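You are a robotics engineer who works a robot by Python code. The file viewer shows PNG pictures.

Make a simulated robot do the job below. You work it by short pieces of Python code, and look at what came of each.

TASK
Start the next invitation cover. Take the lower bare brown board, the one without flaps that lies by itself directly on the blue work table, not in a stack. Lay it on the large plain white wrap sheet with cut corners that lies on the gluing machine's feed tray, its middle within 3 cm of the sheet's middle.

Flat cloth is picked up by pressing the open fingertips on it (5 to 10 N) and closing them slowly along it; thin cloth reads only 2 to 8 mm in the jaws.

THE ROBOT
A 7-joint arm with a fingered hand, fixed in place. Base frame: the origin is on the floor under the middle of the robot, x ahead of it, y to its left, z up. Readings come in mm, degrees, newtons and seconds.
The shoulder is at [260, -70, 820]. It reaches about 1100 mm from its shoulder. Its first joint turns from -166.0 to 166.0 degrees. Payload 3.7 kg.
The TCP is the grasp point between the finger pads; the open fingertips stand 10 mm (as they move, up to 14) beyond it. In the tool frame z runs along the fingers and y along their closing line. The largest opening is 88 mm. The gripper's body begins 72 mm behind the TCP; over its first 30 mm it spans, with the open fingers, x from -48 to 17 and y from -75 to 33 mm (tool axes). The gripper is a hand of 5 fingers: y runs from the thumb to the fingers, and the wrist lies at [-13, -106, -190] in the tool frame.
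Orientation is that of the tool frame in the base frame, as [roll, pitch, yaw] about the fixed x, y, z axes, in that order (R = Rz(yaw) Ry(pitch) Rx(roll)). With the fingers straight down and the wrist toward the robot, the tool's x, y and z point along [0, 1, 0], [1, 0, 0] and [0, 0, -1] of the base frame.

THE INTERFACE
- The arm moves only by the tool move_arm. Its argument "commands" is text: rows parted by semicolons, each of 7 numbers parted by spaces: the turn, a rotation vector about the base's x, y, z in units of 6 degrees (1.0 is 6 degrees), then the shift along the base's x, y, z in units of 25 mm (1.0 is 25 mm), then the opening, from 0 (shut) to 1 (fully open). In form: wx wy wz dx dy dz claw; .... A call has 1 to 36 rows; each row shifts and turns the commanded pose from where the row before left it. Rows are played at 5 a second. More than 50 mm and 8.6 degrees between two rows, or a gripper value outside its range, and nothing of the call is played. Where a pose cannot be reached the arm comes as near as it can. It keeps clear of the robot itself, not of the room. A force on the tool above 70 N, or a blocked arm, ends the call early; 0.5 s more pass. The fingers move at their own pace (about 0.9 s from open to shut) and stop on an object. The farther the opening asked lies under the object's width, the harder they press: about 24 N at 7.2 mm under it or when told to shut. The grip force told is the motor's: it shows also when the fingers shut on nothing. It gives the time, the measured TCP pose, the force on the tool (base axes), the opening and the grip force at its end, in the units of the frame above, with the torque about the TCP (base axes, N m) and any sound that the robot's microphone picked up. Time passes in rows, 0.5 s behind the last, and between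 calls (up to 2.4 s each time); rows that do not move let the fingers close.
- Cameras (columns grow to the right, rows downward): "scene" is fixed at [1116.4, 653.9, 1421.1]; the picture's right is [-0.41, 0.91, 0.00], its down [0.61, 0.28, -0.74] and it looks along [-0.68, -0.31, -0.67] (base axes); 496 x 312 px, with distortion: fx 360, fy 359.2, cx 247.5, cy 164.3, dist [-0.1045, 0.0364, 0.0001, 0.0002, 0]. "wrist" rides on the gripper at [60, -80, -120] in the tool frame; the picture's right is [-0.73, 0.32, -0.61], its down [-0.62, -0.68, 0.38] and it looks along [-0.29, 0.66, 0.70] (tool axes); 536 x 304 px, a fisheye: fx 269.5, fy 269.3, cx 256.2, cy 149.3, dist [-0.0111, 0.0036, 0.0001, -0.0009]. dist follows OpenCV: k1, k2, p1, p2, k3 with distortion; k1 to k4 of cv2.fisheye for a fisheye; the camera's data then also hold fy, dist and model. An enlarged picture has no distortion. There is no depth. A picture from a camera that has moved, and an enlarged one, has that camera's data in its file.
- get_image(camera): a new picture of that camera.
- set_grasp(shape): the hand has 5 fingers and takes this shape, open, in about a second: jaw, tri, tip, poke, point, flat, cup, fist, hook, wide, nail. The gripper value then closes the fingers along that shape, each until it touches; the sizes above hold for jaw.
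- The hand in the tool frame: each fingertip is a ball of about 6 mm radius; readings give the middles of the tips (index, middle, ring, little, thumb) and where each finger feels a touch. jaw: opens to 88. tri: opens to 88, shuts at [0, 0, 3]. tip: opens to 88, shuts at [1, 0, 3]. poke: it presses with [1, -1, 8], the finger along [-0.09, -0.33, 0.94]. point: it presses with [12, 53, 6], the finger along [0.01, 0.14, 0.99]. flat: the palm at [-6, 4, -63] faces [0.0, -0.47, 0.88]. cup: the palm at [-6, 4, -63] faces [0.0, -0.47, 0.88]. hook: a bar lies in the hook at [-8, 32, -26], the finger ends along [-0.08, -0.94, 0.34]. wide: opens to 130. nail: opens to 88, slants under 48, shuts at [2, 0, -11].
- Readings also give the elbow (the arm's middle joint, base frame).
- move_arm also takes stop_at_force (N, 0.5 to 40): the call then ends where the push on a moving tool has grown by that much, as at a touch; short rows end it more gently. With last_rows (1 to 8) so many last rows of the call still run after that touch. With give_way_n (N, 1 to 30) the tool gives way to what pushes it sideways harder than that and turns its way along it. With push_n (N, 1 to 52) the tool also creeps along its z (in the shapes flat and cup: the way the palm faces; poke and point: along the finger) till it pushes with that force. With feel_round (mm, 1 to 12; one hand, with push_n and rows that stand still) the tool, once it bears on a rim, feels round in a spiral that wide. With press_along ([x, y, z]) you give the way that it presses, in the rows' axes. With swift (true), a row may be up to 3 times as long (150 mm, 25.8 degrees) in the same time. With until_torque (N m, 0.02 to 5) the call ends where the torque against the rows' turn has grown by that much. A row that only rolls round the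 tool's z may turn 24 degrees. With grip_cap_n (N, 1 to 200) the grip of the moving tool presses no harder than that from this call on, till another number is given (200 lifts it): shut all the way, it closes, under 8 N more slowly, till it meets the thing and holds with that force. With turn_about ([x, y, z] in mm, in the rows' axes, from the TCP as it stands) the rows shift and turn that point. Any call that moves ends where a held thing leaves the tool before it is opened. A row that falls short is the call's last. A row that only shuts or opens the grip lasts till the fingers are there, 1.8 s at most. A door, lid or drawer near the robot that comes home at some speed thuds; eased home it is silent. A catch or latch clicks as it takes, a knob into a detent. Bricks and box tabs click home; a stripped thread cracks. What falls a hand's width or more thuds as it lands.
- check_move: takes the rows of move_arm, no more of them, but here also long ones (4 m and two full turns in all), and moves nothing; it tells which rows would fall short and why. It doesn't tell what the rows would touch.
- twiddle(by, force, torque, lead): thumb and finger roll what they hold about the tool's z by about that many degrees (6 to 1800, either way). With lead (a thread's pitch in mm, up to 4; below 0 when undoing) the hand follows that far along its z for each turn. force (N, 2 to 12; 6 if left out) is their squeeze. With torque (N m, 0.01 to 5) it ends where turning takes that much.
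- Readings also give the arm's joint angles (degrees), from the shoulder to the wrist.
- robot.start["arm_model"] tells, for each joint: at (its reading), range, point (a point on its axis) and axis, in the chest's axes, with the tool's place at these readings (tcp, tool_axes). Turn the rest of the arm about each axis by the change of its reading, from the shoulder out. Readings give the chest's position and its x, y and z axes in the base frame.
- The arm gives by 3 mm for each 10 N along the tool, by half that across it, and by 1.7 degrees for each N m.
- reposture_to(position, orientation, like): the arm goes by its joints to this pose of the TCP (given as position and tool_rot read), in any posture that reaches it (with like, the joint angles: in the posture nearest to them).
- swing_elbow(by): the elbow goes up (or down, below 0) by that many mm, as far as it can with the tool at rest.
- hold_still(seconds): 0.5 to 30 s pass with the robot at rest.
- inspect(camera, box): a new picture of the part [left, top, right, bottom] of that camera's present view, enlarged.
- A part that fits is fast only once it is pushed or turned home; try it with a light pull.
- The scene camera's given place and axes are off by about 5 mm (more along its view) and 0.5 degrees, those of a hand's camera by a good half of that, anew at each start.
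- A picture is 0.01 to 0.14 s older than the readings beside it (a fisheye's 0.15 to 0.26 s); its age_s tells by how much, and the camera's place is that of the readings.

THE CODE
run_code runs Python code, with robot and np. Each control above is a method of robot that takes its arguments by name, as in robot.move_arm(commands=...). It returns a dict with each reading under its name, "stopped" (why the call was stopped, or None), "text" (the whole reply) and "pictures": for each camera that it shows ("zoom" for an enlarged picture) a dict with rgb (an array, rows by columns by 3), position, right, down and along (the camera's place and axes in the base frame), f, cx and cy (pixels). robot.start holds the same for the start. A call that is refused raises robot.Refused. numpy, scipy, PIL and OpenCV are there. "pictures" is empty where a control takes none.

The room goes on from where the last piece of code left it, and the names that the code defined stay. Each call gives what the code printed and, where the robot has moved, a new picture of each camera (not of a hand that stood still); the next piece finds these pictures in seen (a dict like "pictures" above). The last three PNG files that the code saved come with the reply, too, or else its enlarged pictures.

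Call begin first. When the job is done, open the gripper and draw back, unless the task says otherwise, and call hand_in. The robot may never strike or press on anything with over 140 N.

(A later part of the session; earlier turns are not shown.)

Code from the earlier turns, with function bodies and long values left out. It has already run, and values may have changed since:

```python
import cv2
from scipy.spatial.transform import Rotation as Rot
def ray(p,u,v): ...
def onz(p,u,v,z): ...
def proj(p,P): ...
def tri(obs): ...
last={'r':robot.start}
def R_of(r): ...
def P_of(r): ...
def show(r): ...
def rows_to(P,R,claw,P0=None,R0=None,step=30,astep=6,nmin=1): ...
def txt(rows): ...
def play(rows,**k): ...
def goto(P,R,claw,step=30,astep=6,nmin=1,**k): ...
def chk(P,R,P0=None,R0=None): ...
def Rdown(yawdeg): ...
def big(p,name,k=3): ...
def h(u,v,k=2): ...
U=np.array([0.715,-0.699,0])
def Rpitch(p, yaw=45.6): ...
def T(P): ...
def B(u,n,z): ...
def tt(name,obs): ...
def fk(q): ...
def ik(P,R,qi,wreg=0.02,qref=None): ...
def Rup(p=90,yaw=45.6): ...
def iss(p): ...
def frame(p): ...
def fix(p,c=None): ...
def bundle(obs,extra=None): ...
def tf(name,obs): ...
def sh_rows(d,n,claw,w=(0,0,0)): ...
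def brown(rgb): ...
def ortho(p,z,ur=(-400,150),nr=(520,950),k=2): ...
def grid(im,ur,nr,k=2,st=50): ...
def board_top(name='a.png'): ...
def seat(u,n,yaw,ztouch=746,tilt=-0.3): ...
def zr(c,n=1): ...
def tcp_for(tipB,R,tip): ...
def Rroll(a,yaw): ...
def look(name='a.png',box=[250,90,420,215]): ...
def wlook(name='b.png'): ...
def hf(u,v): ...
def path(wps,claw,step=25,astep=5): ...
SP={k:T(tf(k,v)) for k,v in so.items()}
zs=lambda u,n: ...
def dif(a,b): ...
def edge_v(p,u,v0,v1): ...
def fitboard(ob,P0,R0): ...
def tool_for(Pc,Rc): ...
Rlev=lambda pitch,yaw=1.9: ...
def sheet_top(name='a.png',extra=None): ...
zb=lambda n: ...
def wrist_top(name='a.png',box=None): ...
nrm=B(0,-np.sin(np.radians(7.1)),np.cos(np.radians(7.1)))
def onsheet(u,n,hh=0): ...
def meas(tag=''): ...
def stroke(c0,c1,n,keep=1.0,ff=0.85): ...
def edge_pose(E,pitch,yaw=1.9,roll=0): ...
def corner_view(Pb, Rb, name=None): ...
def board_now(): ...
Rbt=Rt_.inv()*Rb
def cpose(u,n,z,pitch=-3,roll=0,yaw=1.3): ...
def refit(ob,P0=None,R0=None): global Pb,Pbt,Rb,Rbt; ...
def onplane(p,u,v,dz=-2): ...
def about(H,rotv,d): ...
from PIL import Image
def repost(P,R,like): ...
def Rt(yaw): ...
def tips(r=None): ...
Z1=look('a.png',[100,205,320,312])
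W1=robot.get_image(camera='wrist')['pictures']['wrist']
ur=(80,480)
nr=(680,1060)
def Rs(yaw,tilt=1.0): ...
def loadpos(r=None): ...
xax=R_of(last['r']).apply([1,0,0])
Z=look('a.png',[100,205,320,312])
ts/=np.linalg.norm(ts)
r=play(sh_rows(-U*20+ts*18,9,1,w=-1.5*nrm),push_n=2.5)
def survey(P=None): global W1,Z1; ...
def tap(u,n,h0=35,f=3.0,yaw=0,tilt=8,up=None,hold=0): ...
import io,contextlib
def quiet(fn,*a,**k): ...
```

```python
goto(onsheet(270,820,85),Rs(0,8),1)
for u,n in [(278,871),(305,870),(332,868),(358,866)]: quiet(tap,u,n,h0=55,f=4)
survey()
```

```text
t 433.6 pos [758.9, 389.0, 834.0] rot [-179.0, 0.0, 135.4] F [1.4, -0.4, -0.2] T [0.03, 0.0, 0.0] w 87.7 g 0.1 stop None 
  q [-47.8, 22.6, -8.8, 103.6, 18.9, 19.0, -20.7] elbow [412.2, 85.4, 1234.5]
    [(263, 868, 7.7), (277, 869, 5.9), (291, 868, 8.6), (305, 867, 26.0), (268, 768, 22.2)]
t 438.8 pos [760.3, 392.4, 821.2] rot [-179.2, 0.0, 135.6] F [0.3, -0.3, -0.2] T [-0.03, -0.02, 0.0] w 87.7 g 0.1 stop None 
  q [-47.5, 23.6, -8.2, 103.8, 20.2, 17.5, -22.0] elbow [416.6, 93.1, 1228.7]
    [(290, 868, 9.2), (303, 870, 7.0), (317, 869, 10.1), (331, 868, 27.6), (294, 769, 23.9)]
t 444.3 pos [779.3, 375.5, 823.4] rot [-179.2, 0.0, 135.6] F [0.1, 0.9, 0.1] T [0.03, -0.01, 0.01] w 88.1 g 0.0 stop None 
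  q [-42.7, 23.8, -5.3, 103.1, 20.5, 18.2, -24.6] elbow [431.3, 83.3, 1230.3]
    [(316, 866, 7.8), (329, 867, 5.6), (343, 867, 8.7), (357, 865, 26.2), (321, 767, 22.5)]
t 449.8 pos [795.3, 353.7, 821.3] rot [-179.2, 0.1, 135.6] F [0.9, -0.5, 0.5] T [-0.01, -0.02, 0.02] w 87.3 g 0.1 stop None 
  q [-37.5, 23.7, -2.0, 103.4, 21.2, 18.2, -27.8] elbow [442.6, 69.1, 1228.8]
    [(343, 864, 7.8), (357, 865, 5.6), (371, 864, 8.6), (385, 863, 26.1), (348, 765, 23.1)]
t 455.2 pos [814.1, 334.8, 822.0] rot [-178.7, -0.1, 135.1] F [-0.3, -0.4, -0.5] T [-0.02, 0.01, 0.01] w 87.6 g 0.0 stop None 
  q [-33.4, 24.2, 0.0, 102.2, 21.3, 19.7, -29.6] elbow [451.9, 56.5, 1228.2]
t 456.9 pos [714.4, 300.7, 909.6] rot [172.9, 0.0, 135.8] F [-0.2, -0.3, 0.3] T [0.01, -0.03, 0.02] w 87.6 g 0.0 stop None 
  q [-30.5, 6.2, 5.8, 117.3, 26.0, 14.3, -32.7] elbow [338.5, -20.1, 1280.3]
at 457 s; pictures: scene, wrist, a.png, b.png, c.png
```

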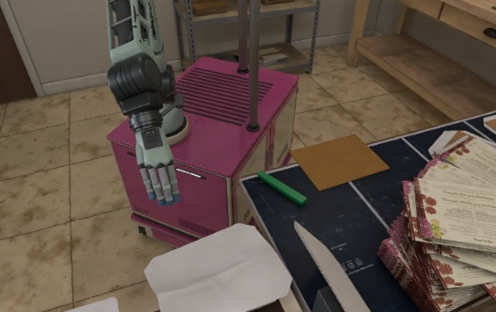

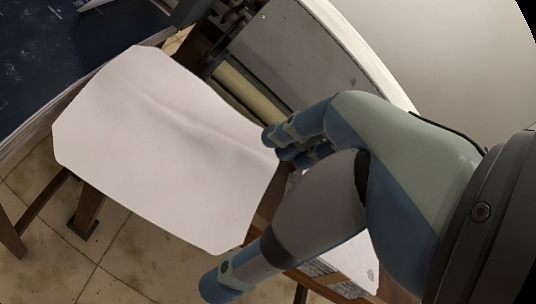

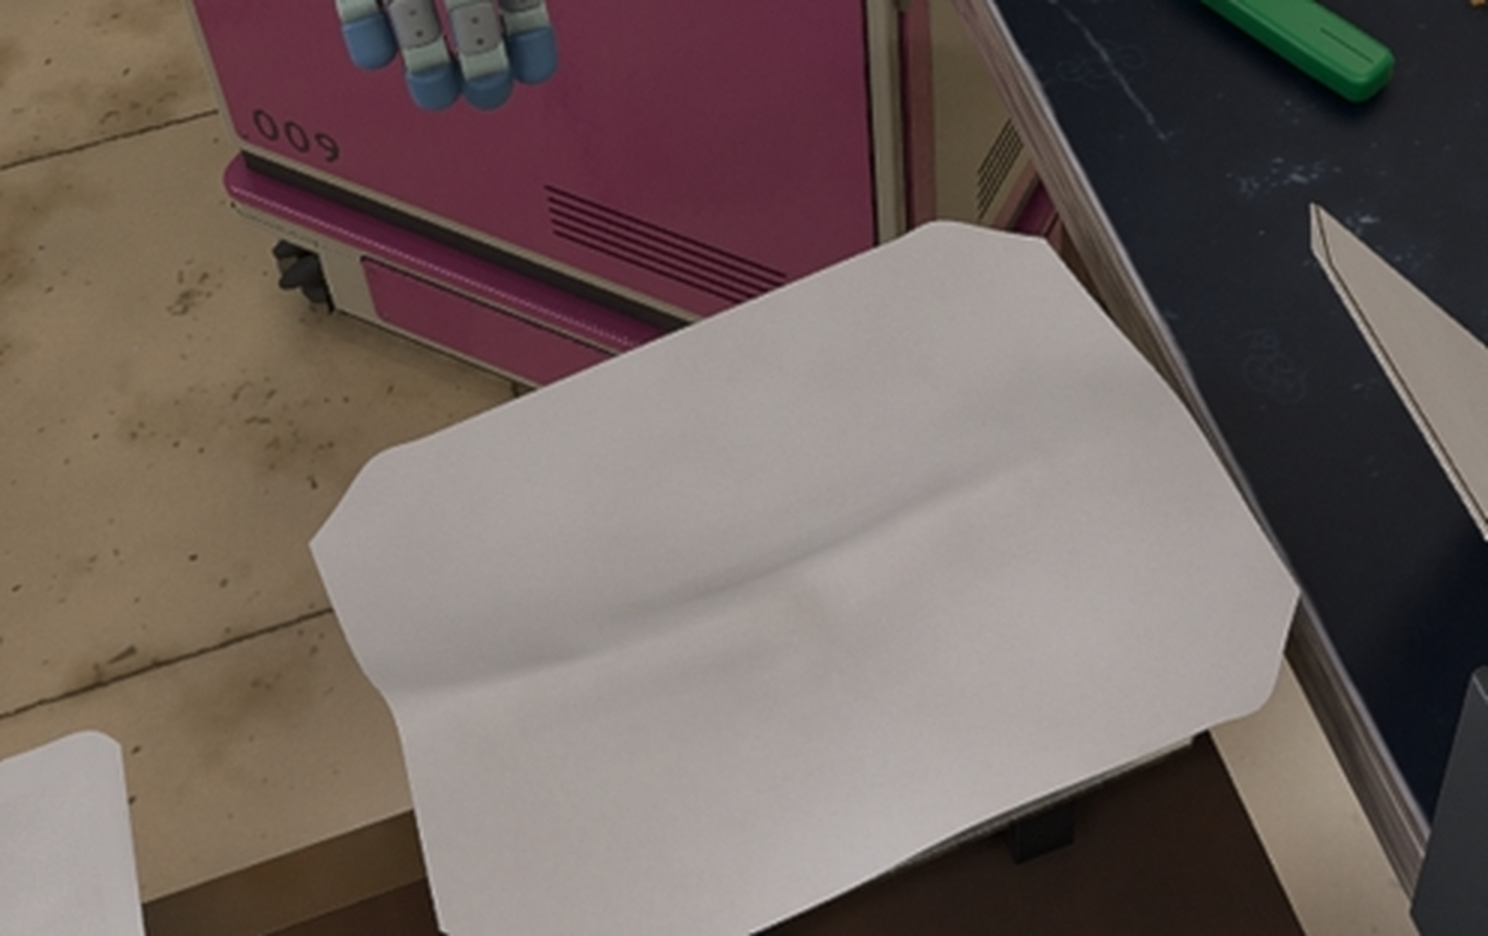

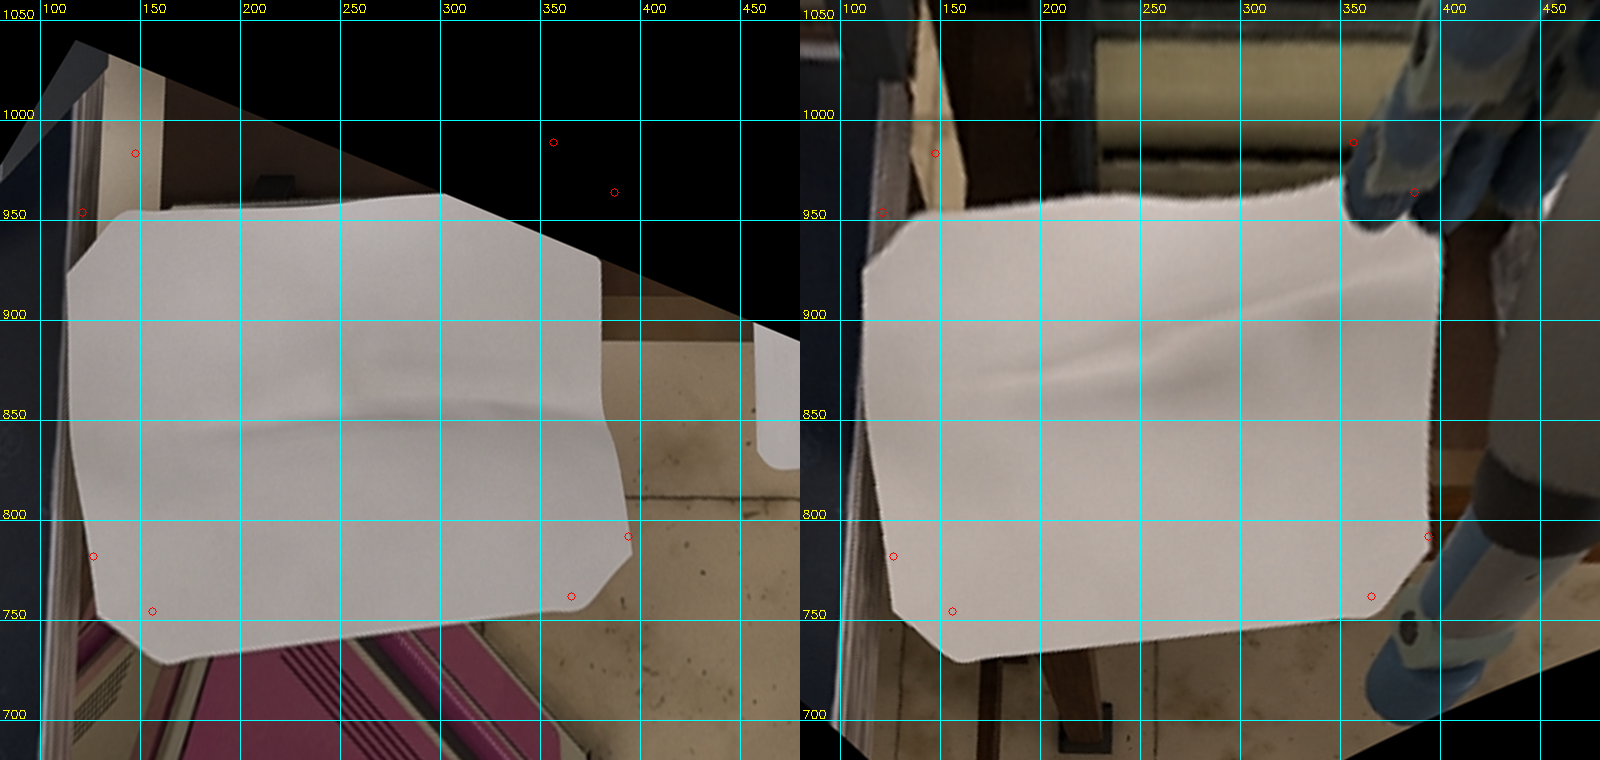

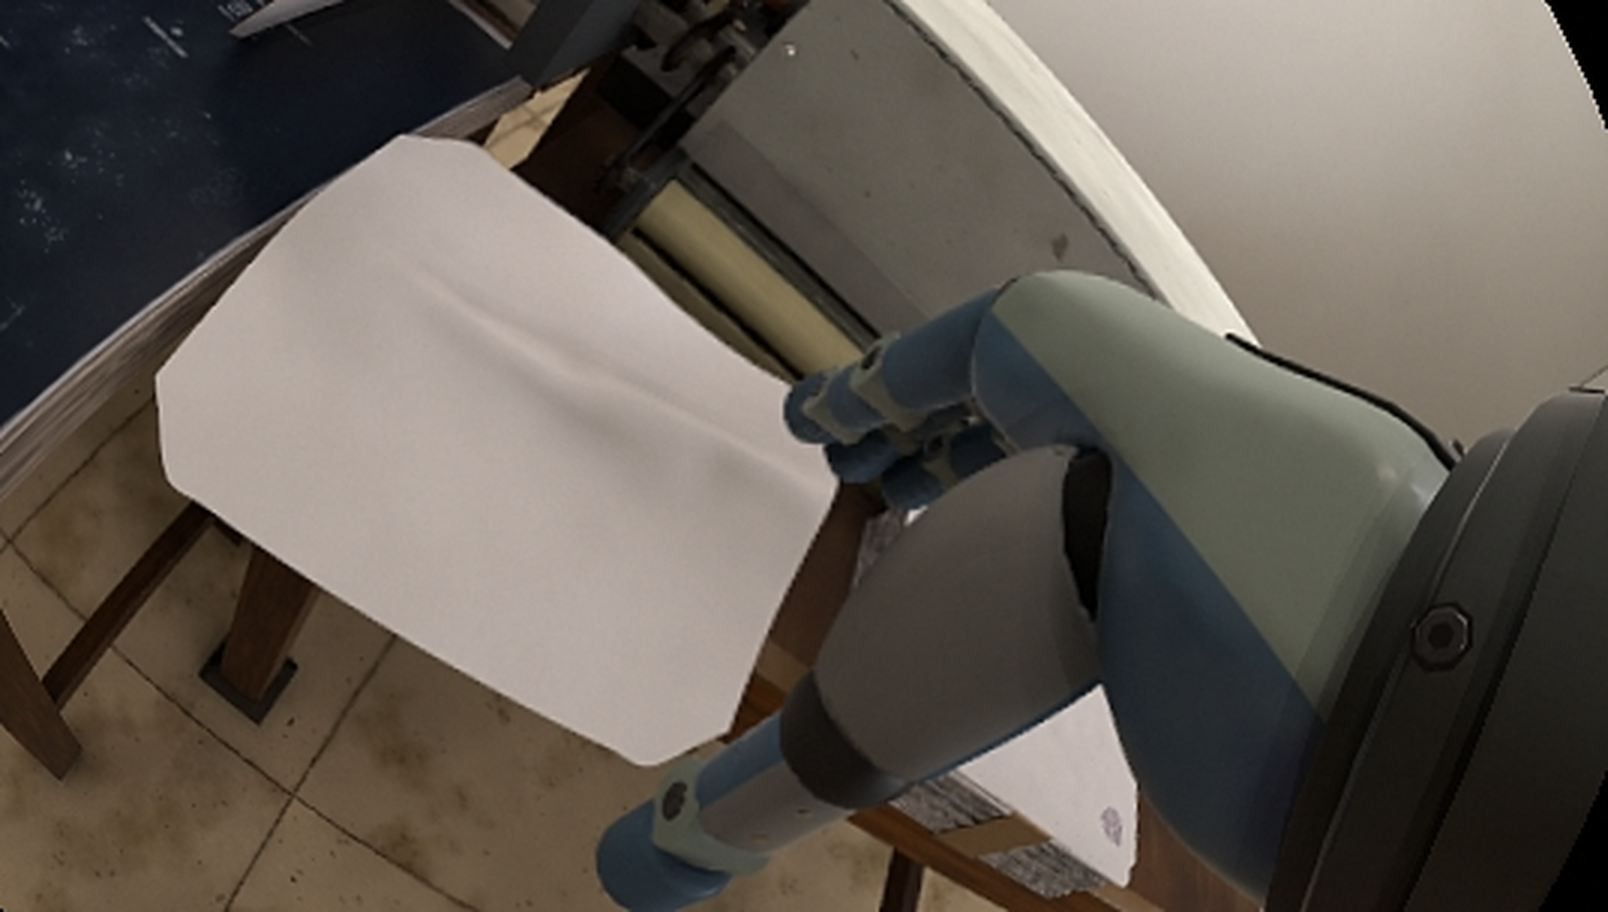

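```python
R=Rs(0,8); off=R.apply([-9,50,3])
quiet(goto,onsheet(335,876,70)-off,R,1)
for hh in [60,28,18,10,5]:
    s=io.StringIO()
    with contextlib.redirect_stdout(s): goto(onsheet(335,876,hh+6)-off,R,1,step=5)
    r=robot.hold_still(seconds=4); last['r']=r
    print(hh,tips()[0][1],r['mean force'] if 'mean force' in r else r['text'])
Z=look('a.png',[100,205,320,312])
```

```text
t 458.4 pos [804.3, 356.5, 830.2] rot [-179.1, -0.2, 135.3] F [0.3, -0.1, -0.3] T [0.03, -0.02, 0.02] w 87.6 g 0.0 stop None 
  q [-35.7, 24.2, -0.2, 101.2, 17.8, 19.7, -24.7] elbow [448.6, 64.9, 1227.9]
60 (333, 868, 64.1) [-0.02, -0.02, -0.13]
28 (335, 872, 32.8) [0.01, -0.09, -0.03]
18 (334, 871, 23.3) [-0.02, -0.18, 0.05]
10 (334, 877, 13.8) [-0.18, 0.04, 0.07]
5 (334, 874, 8.7) [-0.17, 0.04, 0.2]
at 484 s; pictures: scene, wrist, a.png
```

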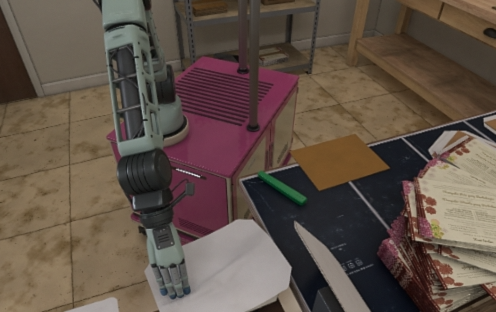

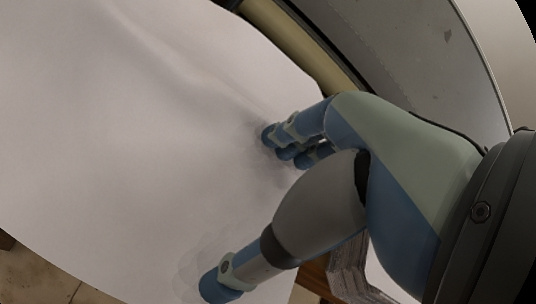

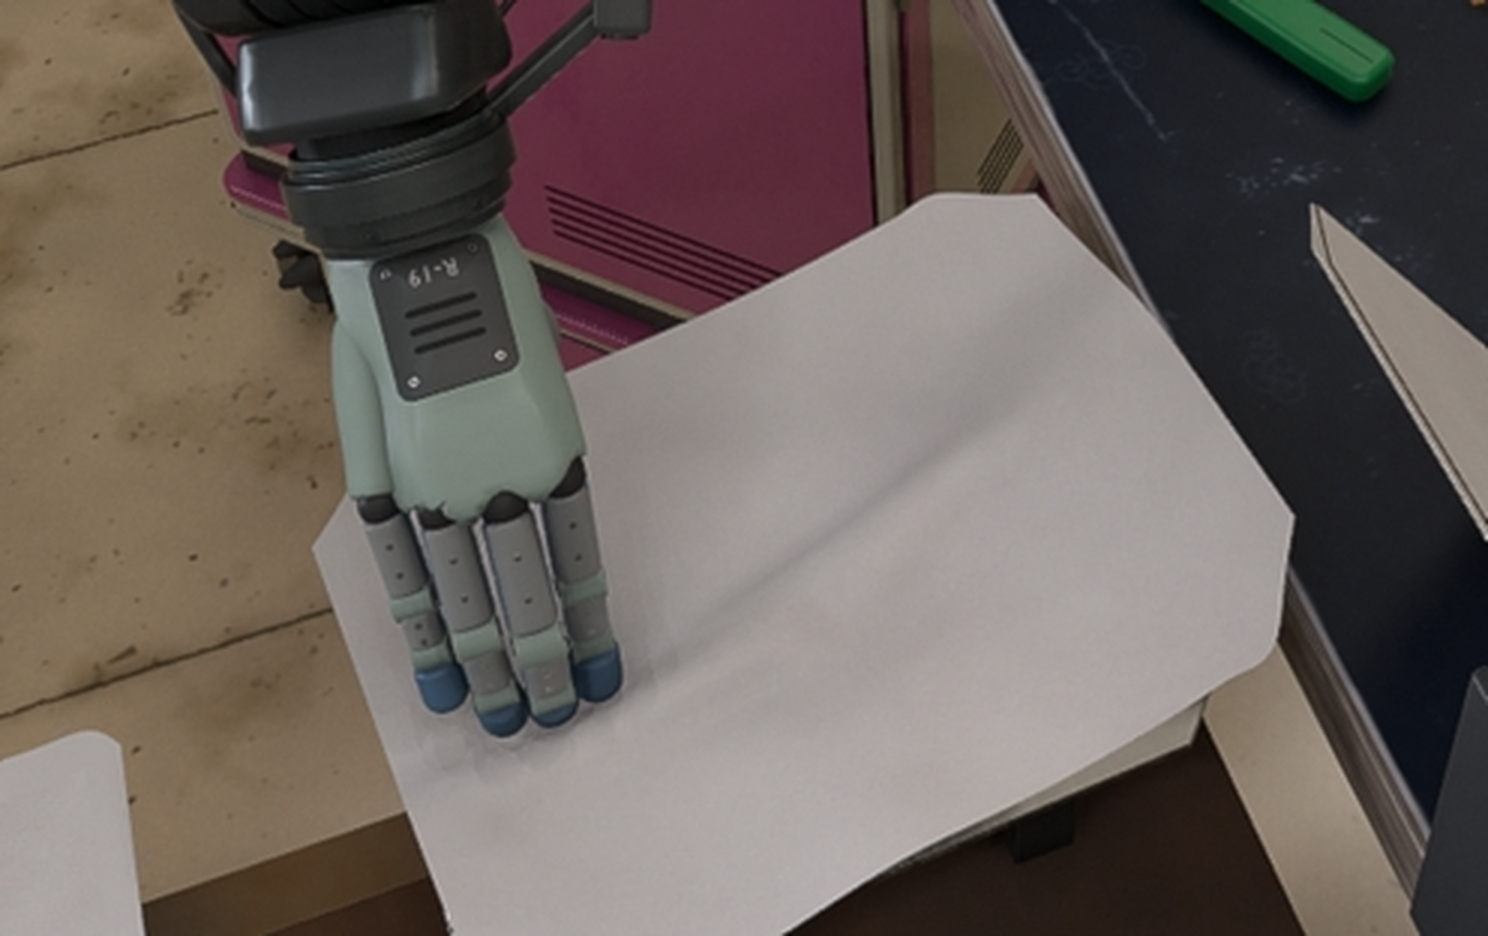

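```python
play(sh_rows(nrm*20,5,1)+sh_rows(nrm*40,4,1))
survey()
Za=robot.inspect(camera='scene',box=[100,205,320,312])['pictures']['zoom']
r=robot.hold_still(seconds=15); last['r']=r
Zb=robot.inspect(camera='scene',box=[100,205,320,312])['pictures']['zoom']
d=np.dstack([Za['rgb'][...,1],Zb['rgb'][...,1],Zb['rgb'][...,1]]); Image.fromarray(d).resize((1488,936),Image.LANCZOS).save('c.png')
```

```text
t 485.8 pos [803.7, 355.4, 833.1] rot [-179.3, -0.2, 135.4] F [0.2, 0.1, -1.1] T [0.0, 0.01, -0.01] w 87.6 g 0.0 stop None 
  q [-36.6, 23.9, -1.4, 101.4, 19.4, 19.9, -26.1] elbow [444.7, 63.2, 1227.7]
t 487.5 pos [713.9, 301.8, 909.0] rot [173.0, 0.4, 135.8] F [0.6, -0.2, 0.6] T [-0.02, 0.02, 0.0] w 87.6 g 0.1 stop None 
  q [-31.2, 6.3, 5.2, 117.3, 25.1, 14.1, -31.9] elbow [338.7, -17.9, 1278.8]
at 502 s; pictures: scene, wrist, a.png, b.png, c.png
```

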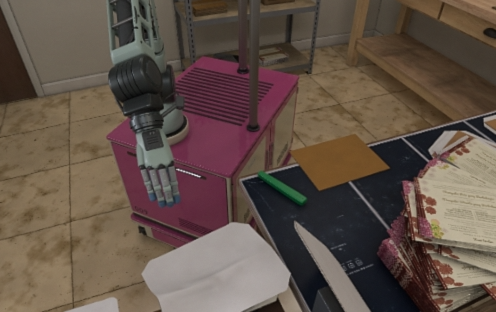

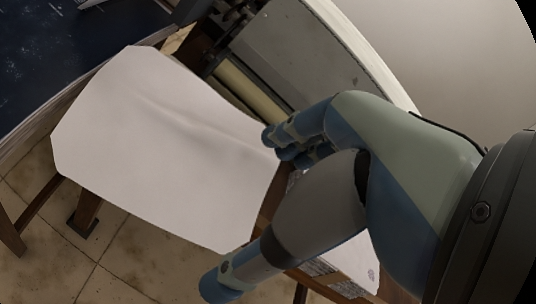

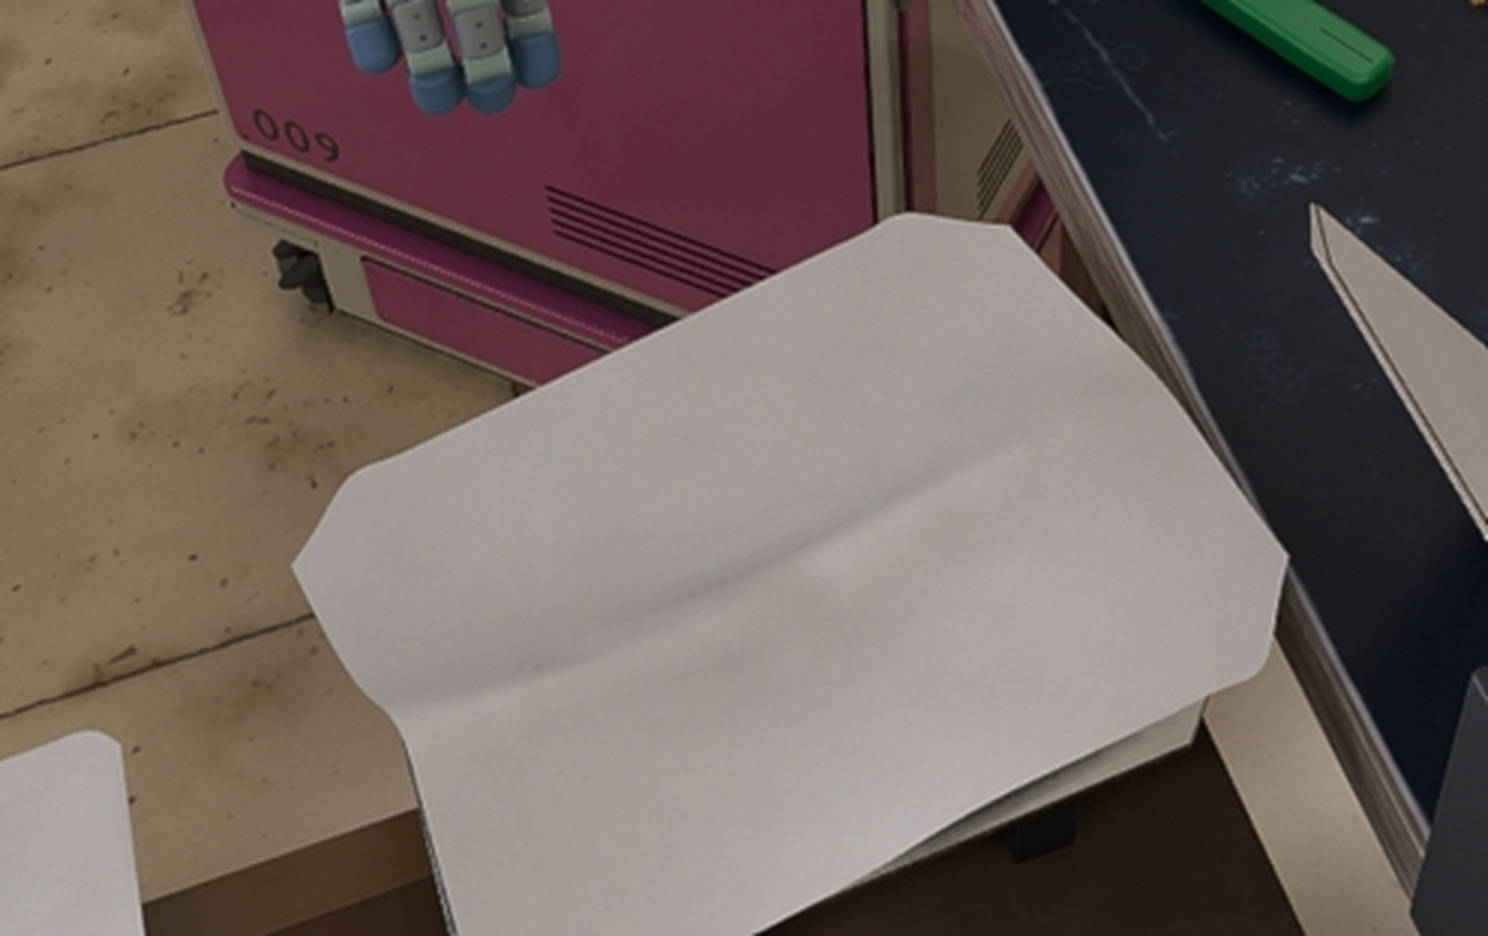

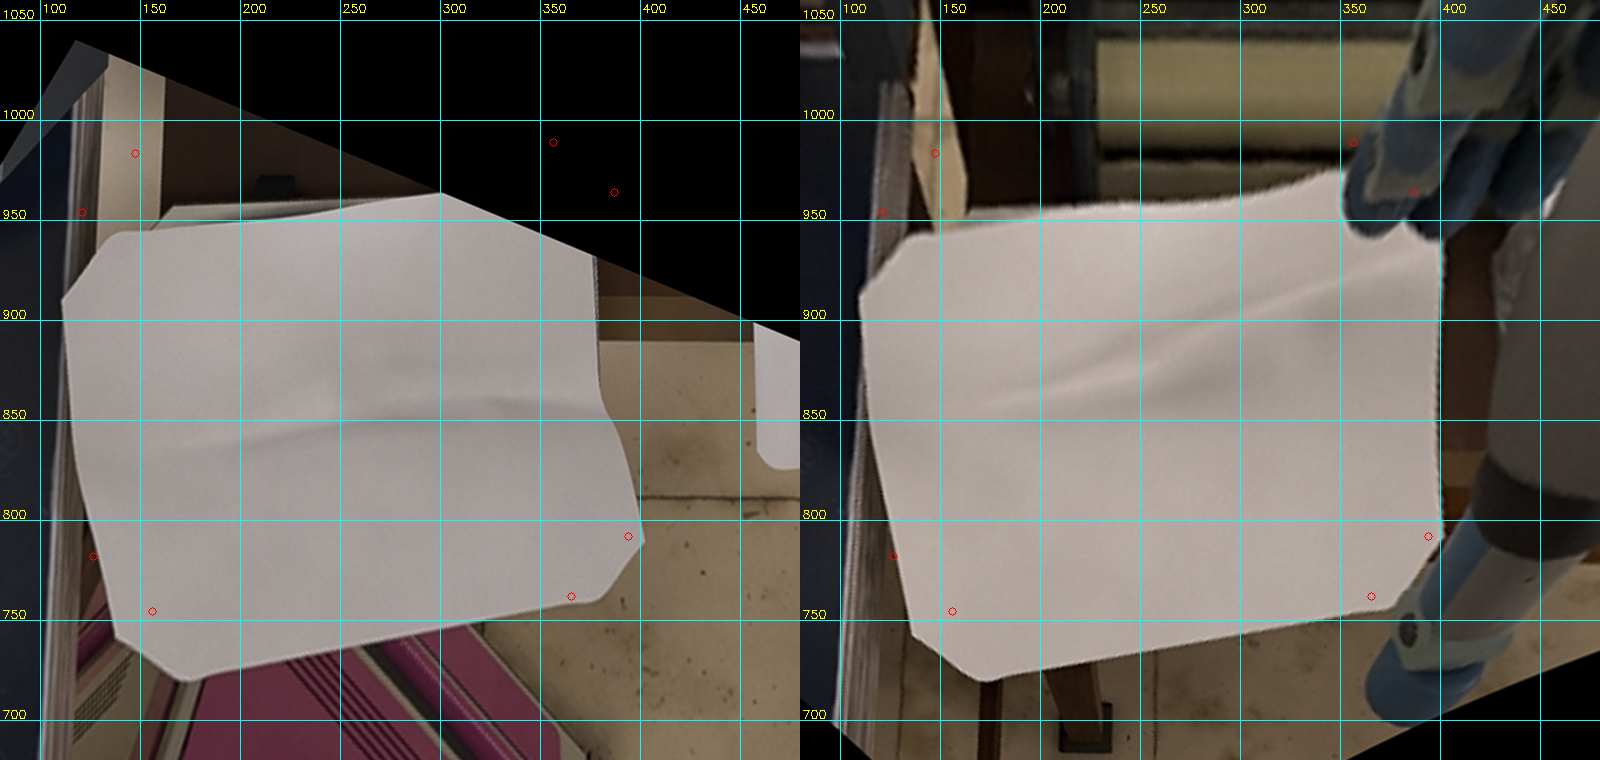

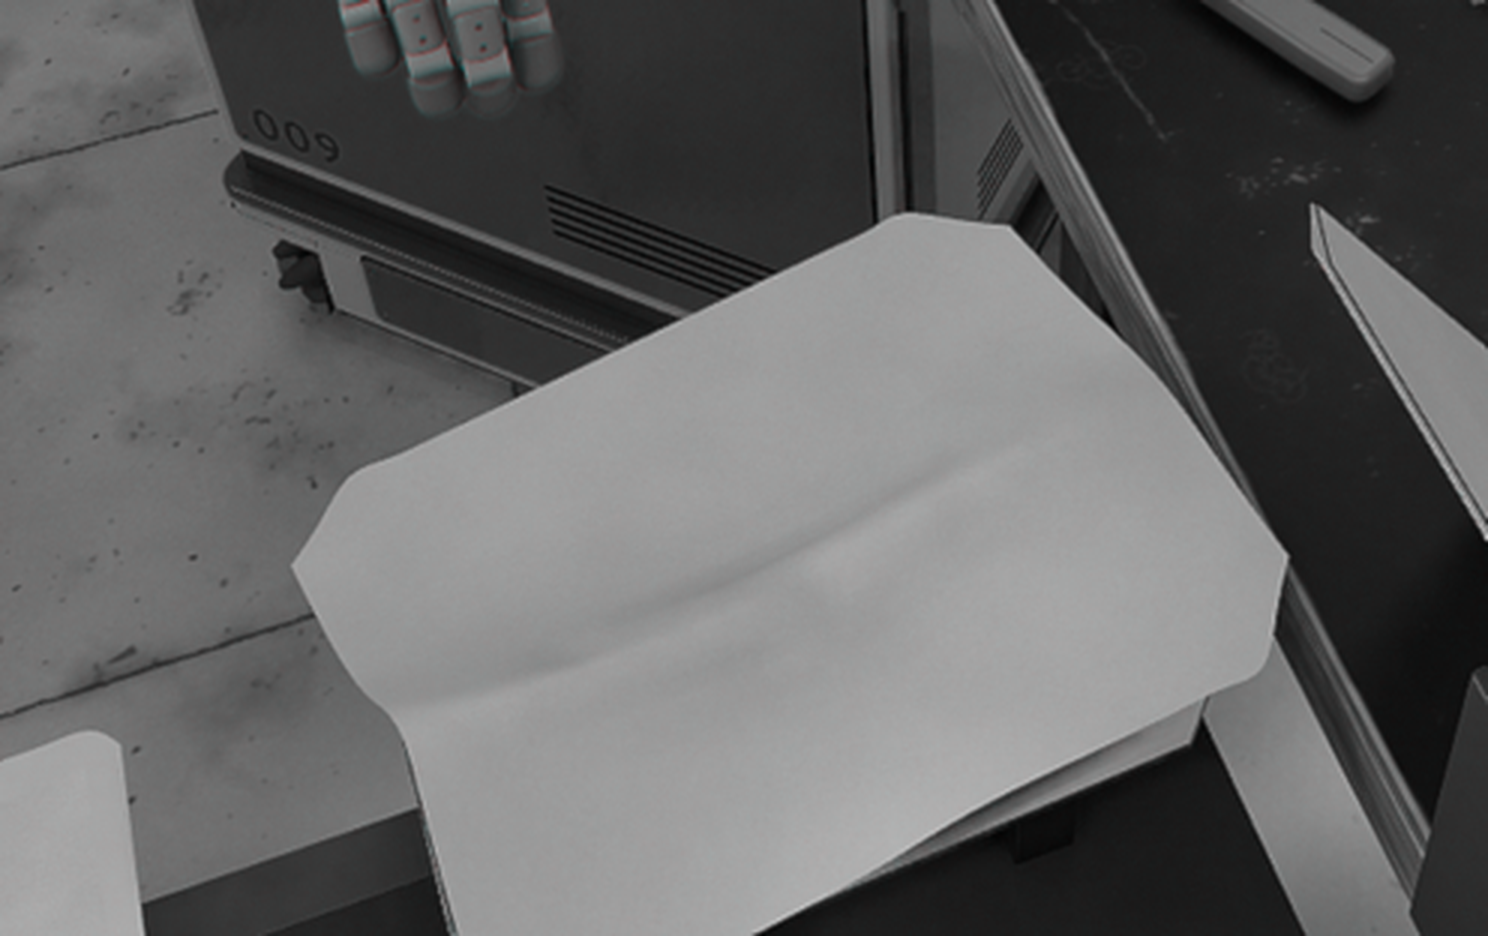

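```python
quiet(goto,onsheet(255,850,65),Rs(5,-1.5),1)
r=goto(onsheet(255,850,2),Rs(5,-1.5),1,step=4,stop_at_force=2.0); print(tips())
r=play(zr(1,3),push_n=3); print(tips(),loadpos())
r=play(sh_rows(U*4+ts*30,10,1,w=-8*nrm),push_n=3); print(tips(),loadpos())
play(sh_rows(nrm*12,4,1)+sh_rows(nrm*45,5,1))
survey()
```

```text
t 504.2 pos [771.6, 423.4, 817.3] rot [171.4, 0.8, 140.2] F [0.3, 0.7, 0.6] T [0.02, 0.03, 0.02] w 87.6 g 0.0 stop None 
  q [-34.4, 25.4, 9.0, 104.9, 25.5, 5.3, -34.1] elbow [453.1, 71.1, 1224.5]
t 507.9 pos [775.5, 430.0, 762.6] rot [171.5, 0.4, 140.7] F [0.0, -0.2, 1.8] T [0.0, 0.03, 0.01] w 83.0 g 0.1 stop stopped in row 16: the force on the tool changed by as much as was asked; the commanded pose now lies on the row's line, as far along as the tool got 
  q [-29.8, 30.6, 15.4, 106.1, 24.5, -0.9, -35.7] elbow [491.9, 73.7, 1201.3]
([(244, 897, 6.7), (258, 900, 4.7), (272, 900, 7.7), (286, 898, 25.0), (258, 799, 4.7)], None)
t 509.1 pos [775.2, 428.9, 763.2] rot [171.4, 0.4, 140.7] F [-0.1, -1.3, 2.6] T [-0.04, 0.01, 0.01] w 80.4 g 0.0 stop None 
  q [-29.5, 30.6, 15.7, 106.2, 24.5, -1.2, -35.7] elbow [487.4, 75.2, 1200.5]
([(245, 896, 7.6), (258, 899, 5.5), (272, 899, 8.5), (286, 896, 25.8), (259, 799, 5.4)], [None, None, None, None, [-0.2, -50.1, 7.2]]) ('load at tool y', -14, 'Fz', np.float64(-2.7))
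t 511.7 pos [800.3, 446.0, 765.6] rot [171.3, -0.8, 133.2] F [-0.8, -1.0, 2.9] T [-0.09, 0.07, 0.03] w 78.7 g 0.1 stop None 
  q [-41.9, 32.1, 0.9, 101.2, 29.8, 1.3, -29.9] elbow [469.3, 120.0, 1193.7]
([(257, 927, 6.3), (273, 928, 4.8), (285, 926, 7.1), (299, 922, 24.4), (258, 832, 3.8)], None) ('load at tool y', -37, 'Fz', np.float64(-3.1))
t 514.1 pos [793.3, 442.4, 822.2] rot [171.3, -0.7, 133.2] F [0.2, -0.4, -0.1] T [0.01, -0.03, 0.03] w 87.9 g 0.1 stop None 
  q [-47.2, 27.5, -6.2, 100.2, 28.9, 7.4, -27.3] elbow [437.3, 112.3, 1212.7]
t 516.2 pos [715.5, 300.7, 910.7] rot [172.7, 0.1, 135.7] F [-0.2, 0.3, -0.5] T [0.05, -0.02, -0.01] w 87.9 g 0.0 stop None 
  q [-36.6, 6.1, -0.8, 117.3, 28.8, 14.3, -35.2] elbow [333.8, -16.1, 1276.3]
at 516 s; pictures: scene, wrist, a.png, b.png, c.png
```

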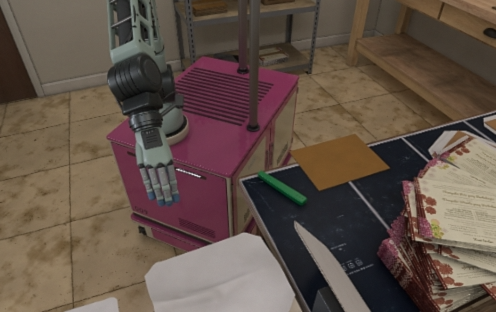

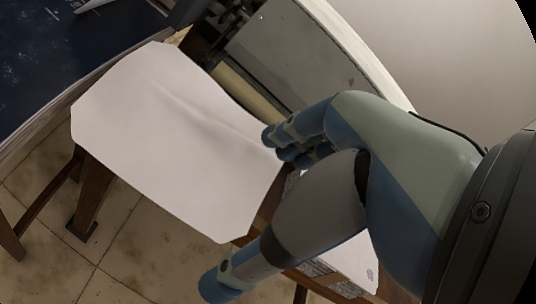

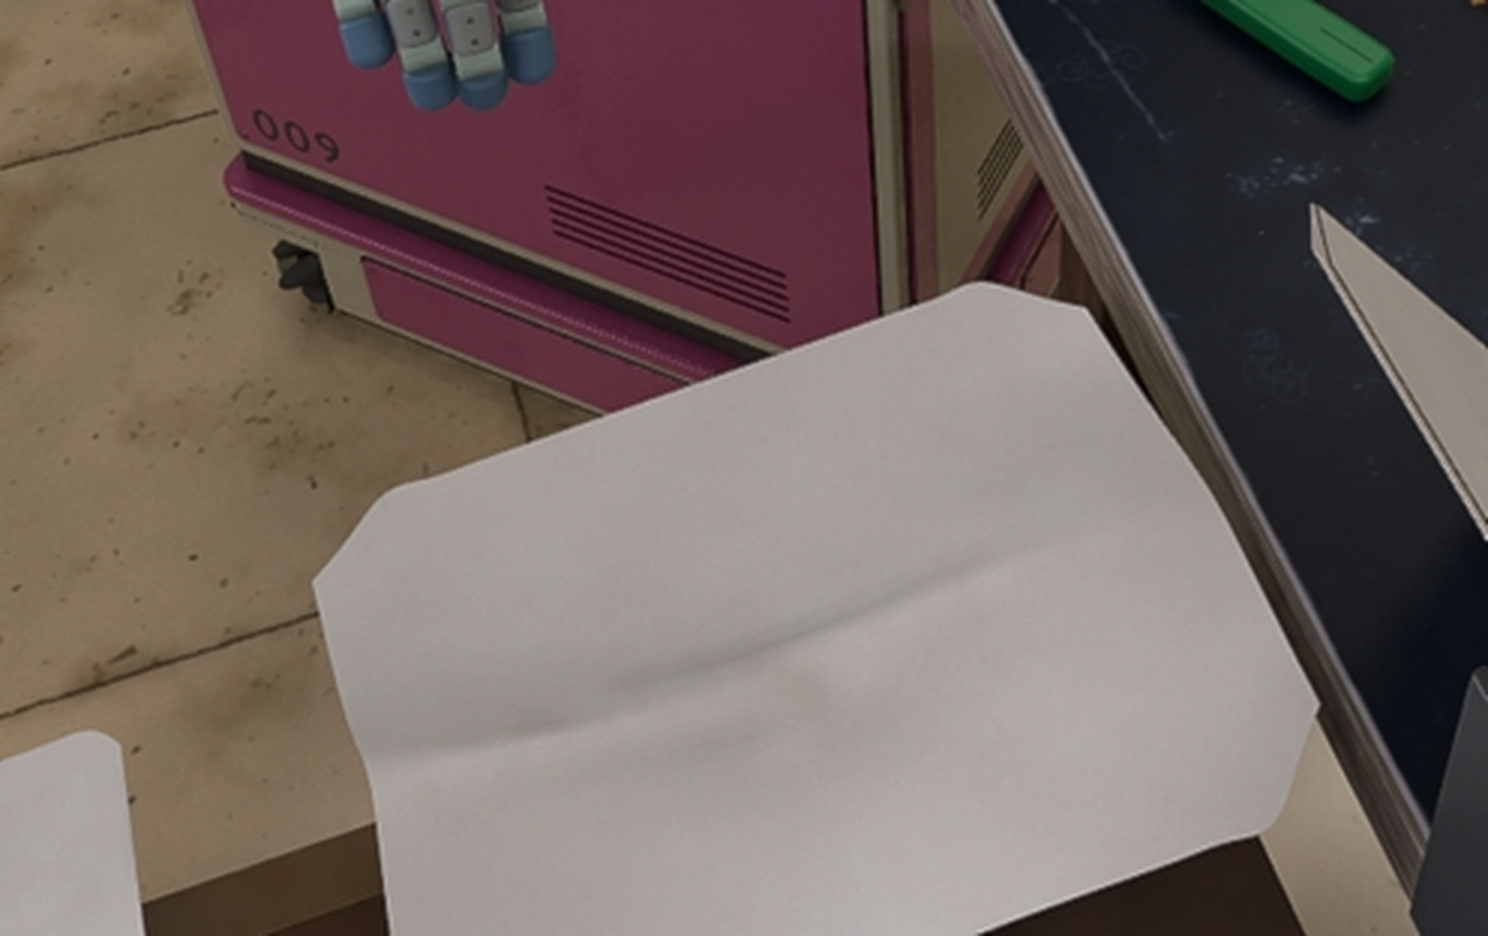

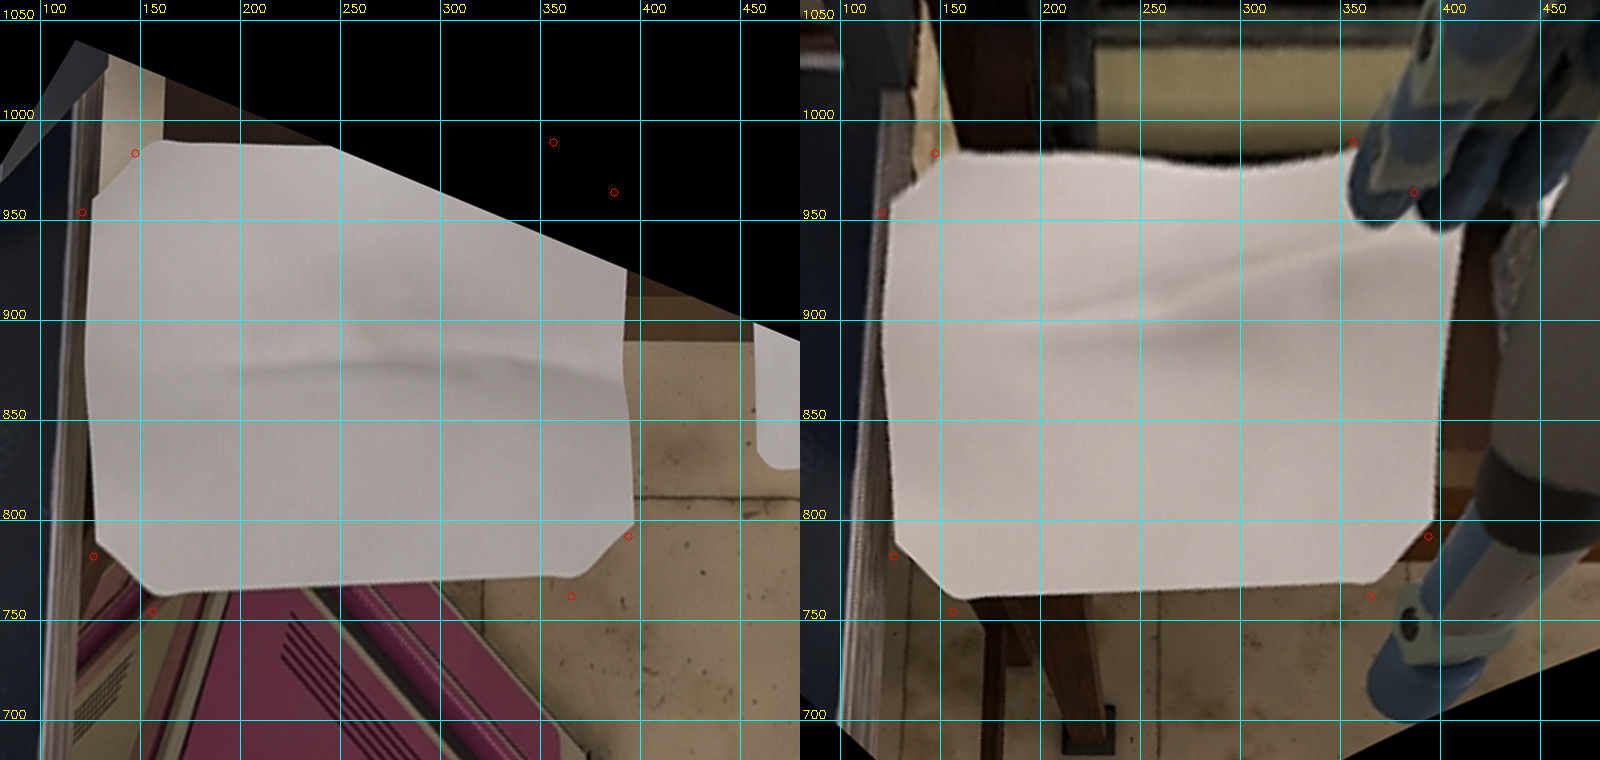

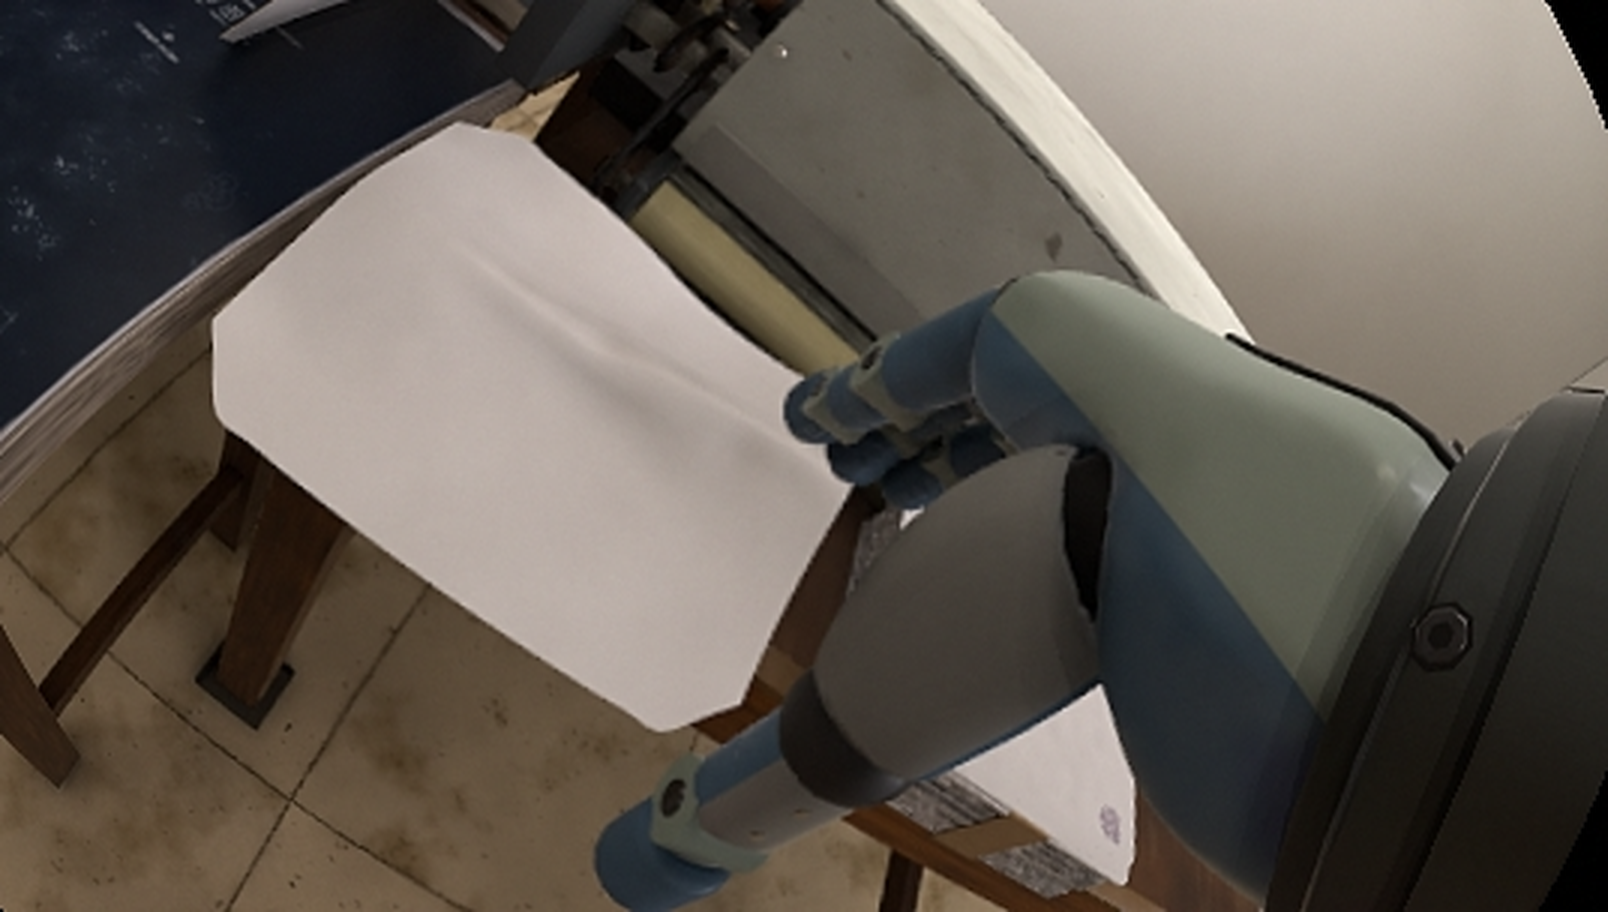

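```python
goto(B(330,720,1010),Rdown(45.6),0.6)
try:
    repost(B(330,700,1010),Rup(75),[40.5,42.5,110.5,115.5,-65.8,54.9,-134.3])
    wps=[(B(100,690,940),Rup(85)),(B(-120,620,900),Rup(90)),(B(-180,507,860),Rup(90))]
    rows=path(wps,0.6,step=30,astep=5); c=robot.check_move(commands=txt(rows[:36])); print(c['text'])
except robot.Refused as e: print(e)
```

```text
t 518.1 pos [738.1, 285.1, 1009.7] rot [-179.9, 0.1, 135.2] F [-0.3, 0.4, -0.4] T [-0.02, 0.0, -0.01] w 51.4 g 0.0 stop None 
  q [-39.2, 5.4, -6.2, 101.6, 12.7, 37.4, -19.7] elbow [328.0, -20.4, 1282.1]
t 522.7 pos [725.1, 269.0, 1011.0] rot [-105.0, 0.1, -44.4] F [-0.7, 0.0, -0.1] T [0.01, -0.02, -0.01] w 51.4 g 0.1 stop None 
  q [41.0, 41.8, 110.2, 115.6, -65.1, 53.8, -134.8] elbow [509.8, -237.6, 1179.6]
every row is in reach
fingertips at the last pose, as now bent (base frame): [[232.0, 489.0, 827.0], [221.0, 499.0, 827.0], [209.0, 506.0, 826.0], [195.0, 507.0, 829.0], [227.0, 491.0, 892.0]]
at 523 s; pictures: scene, wrist
```

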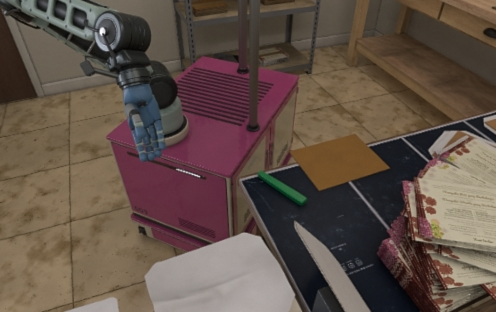

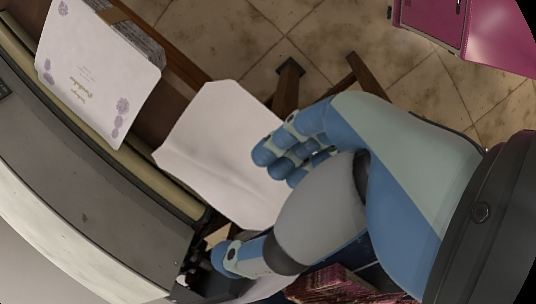

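```python
play(rows)
Rg=Rup(91)*Rot.from_euler('z',0,degrees=True)
print(Rbt.as_euler('xyz',degrees=True), cpose(0,0,0,0,0,0)[1].as_euler('xyz',degrees=True), Rup(90).as_euler('xyz',degrees=True))
Rg=Rot.from_euler('xyz',[-90,-5,-45.0],degrees=True)
goto(B(-180,507,754),Rg,0.6,step=20)
board_top(); W=wlook()
```

```text
t 528.0 pos [226.0, 490.7, 858.7] rot [-89.9, -0.2, -44.3] F [0.2, 0.1, -0.4] T [0.01, -0.02, -0.01] w 51.4 g 0.1 stop None 
  q [-58.4, 32.4, 67.7, 123.9, -92.4, 77.3, -49.7] elbow [367.8, 175.2, 1206.4]
[87.3 -3.1  5.1] [-87.3  -4.9 -47.7] [-90.    0.  -44.4]
t 529.6 pos [225.3, 486.4, 754.2] rot [-90.0, -4.7, -44.9] F [0.5, -0.5, -0.6] T [0.01, 0.01, 0.0] w 51.4 g 0.1 stop None 
  q [-67.0, 43.8, 58.2, 126.0, -100.0, 83.0, -41.5] elbow [360.1, 254.6, 1140.0]
rect [-185.   626.7] [229.1 169. ] 0.7 [[-300.659912109375, 709.7511596679688], [-298.4844055175781, 540.7877807617188], [-69.43011474609375, 543.7369995117188], [-71.60562133789062, 712.7003784179688]]
at 530 s; pictures: scene, wrist, a.png, b.png
```

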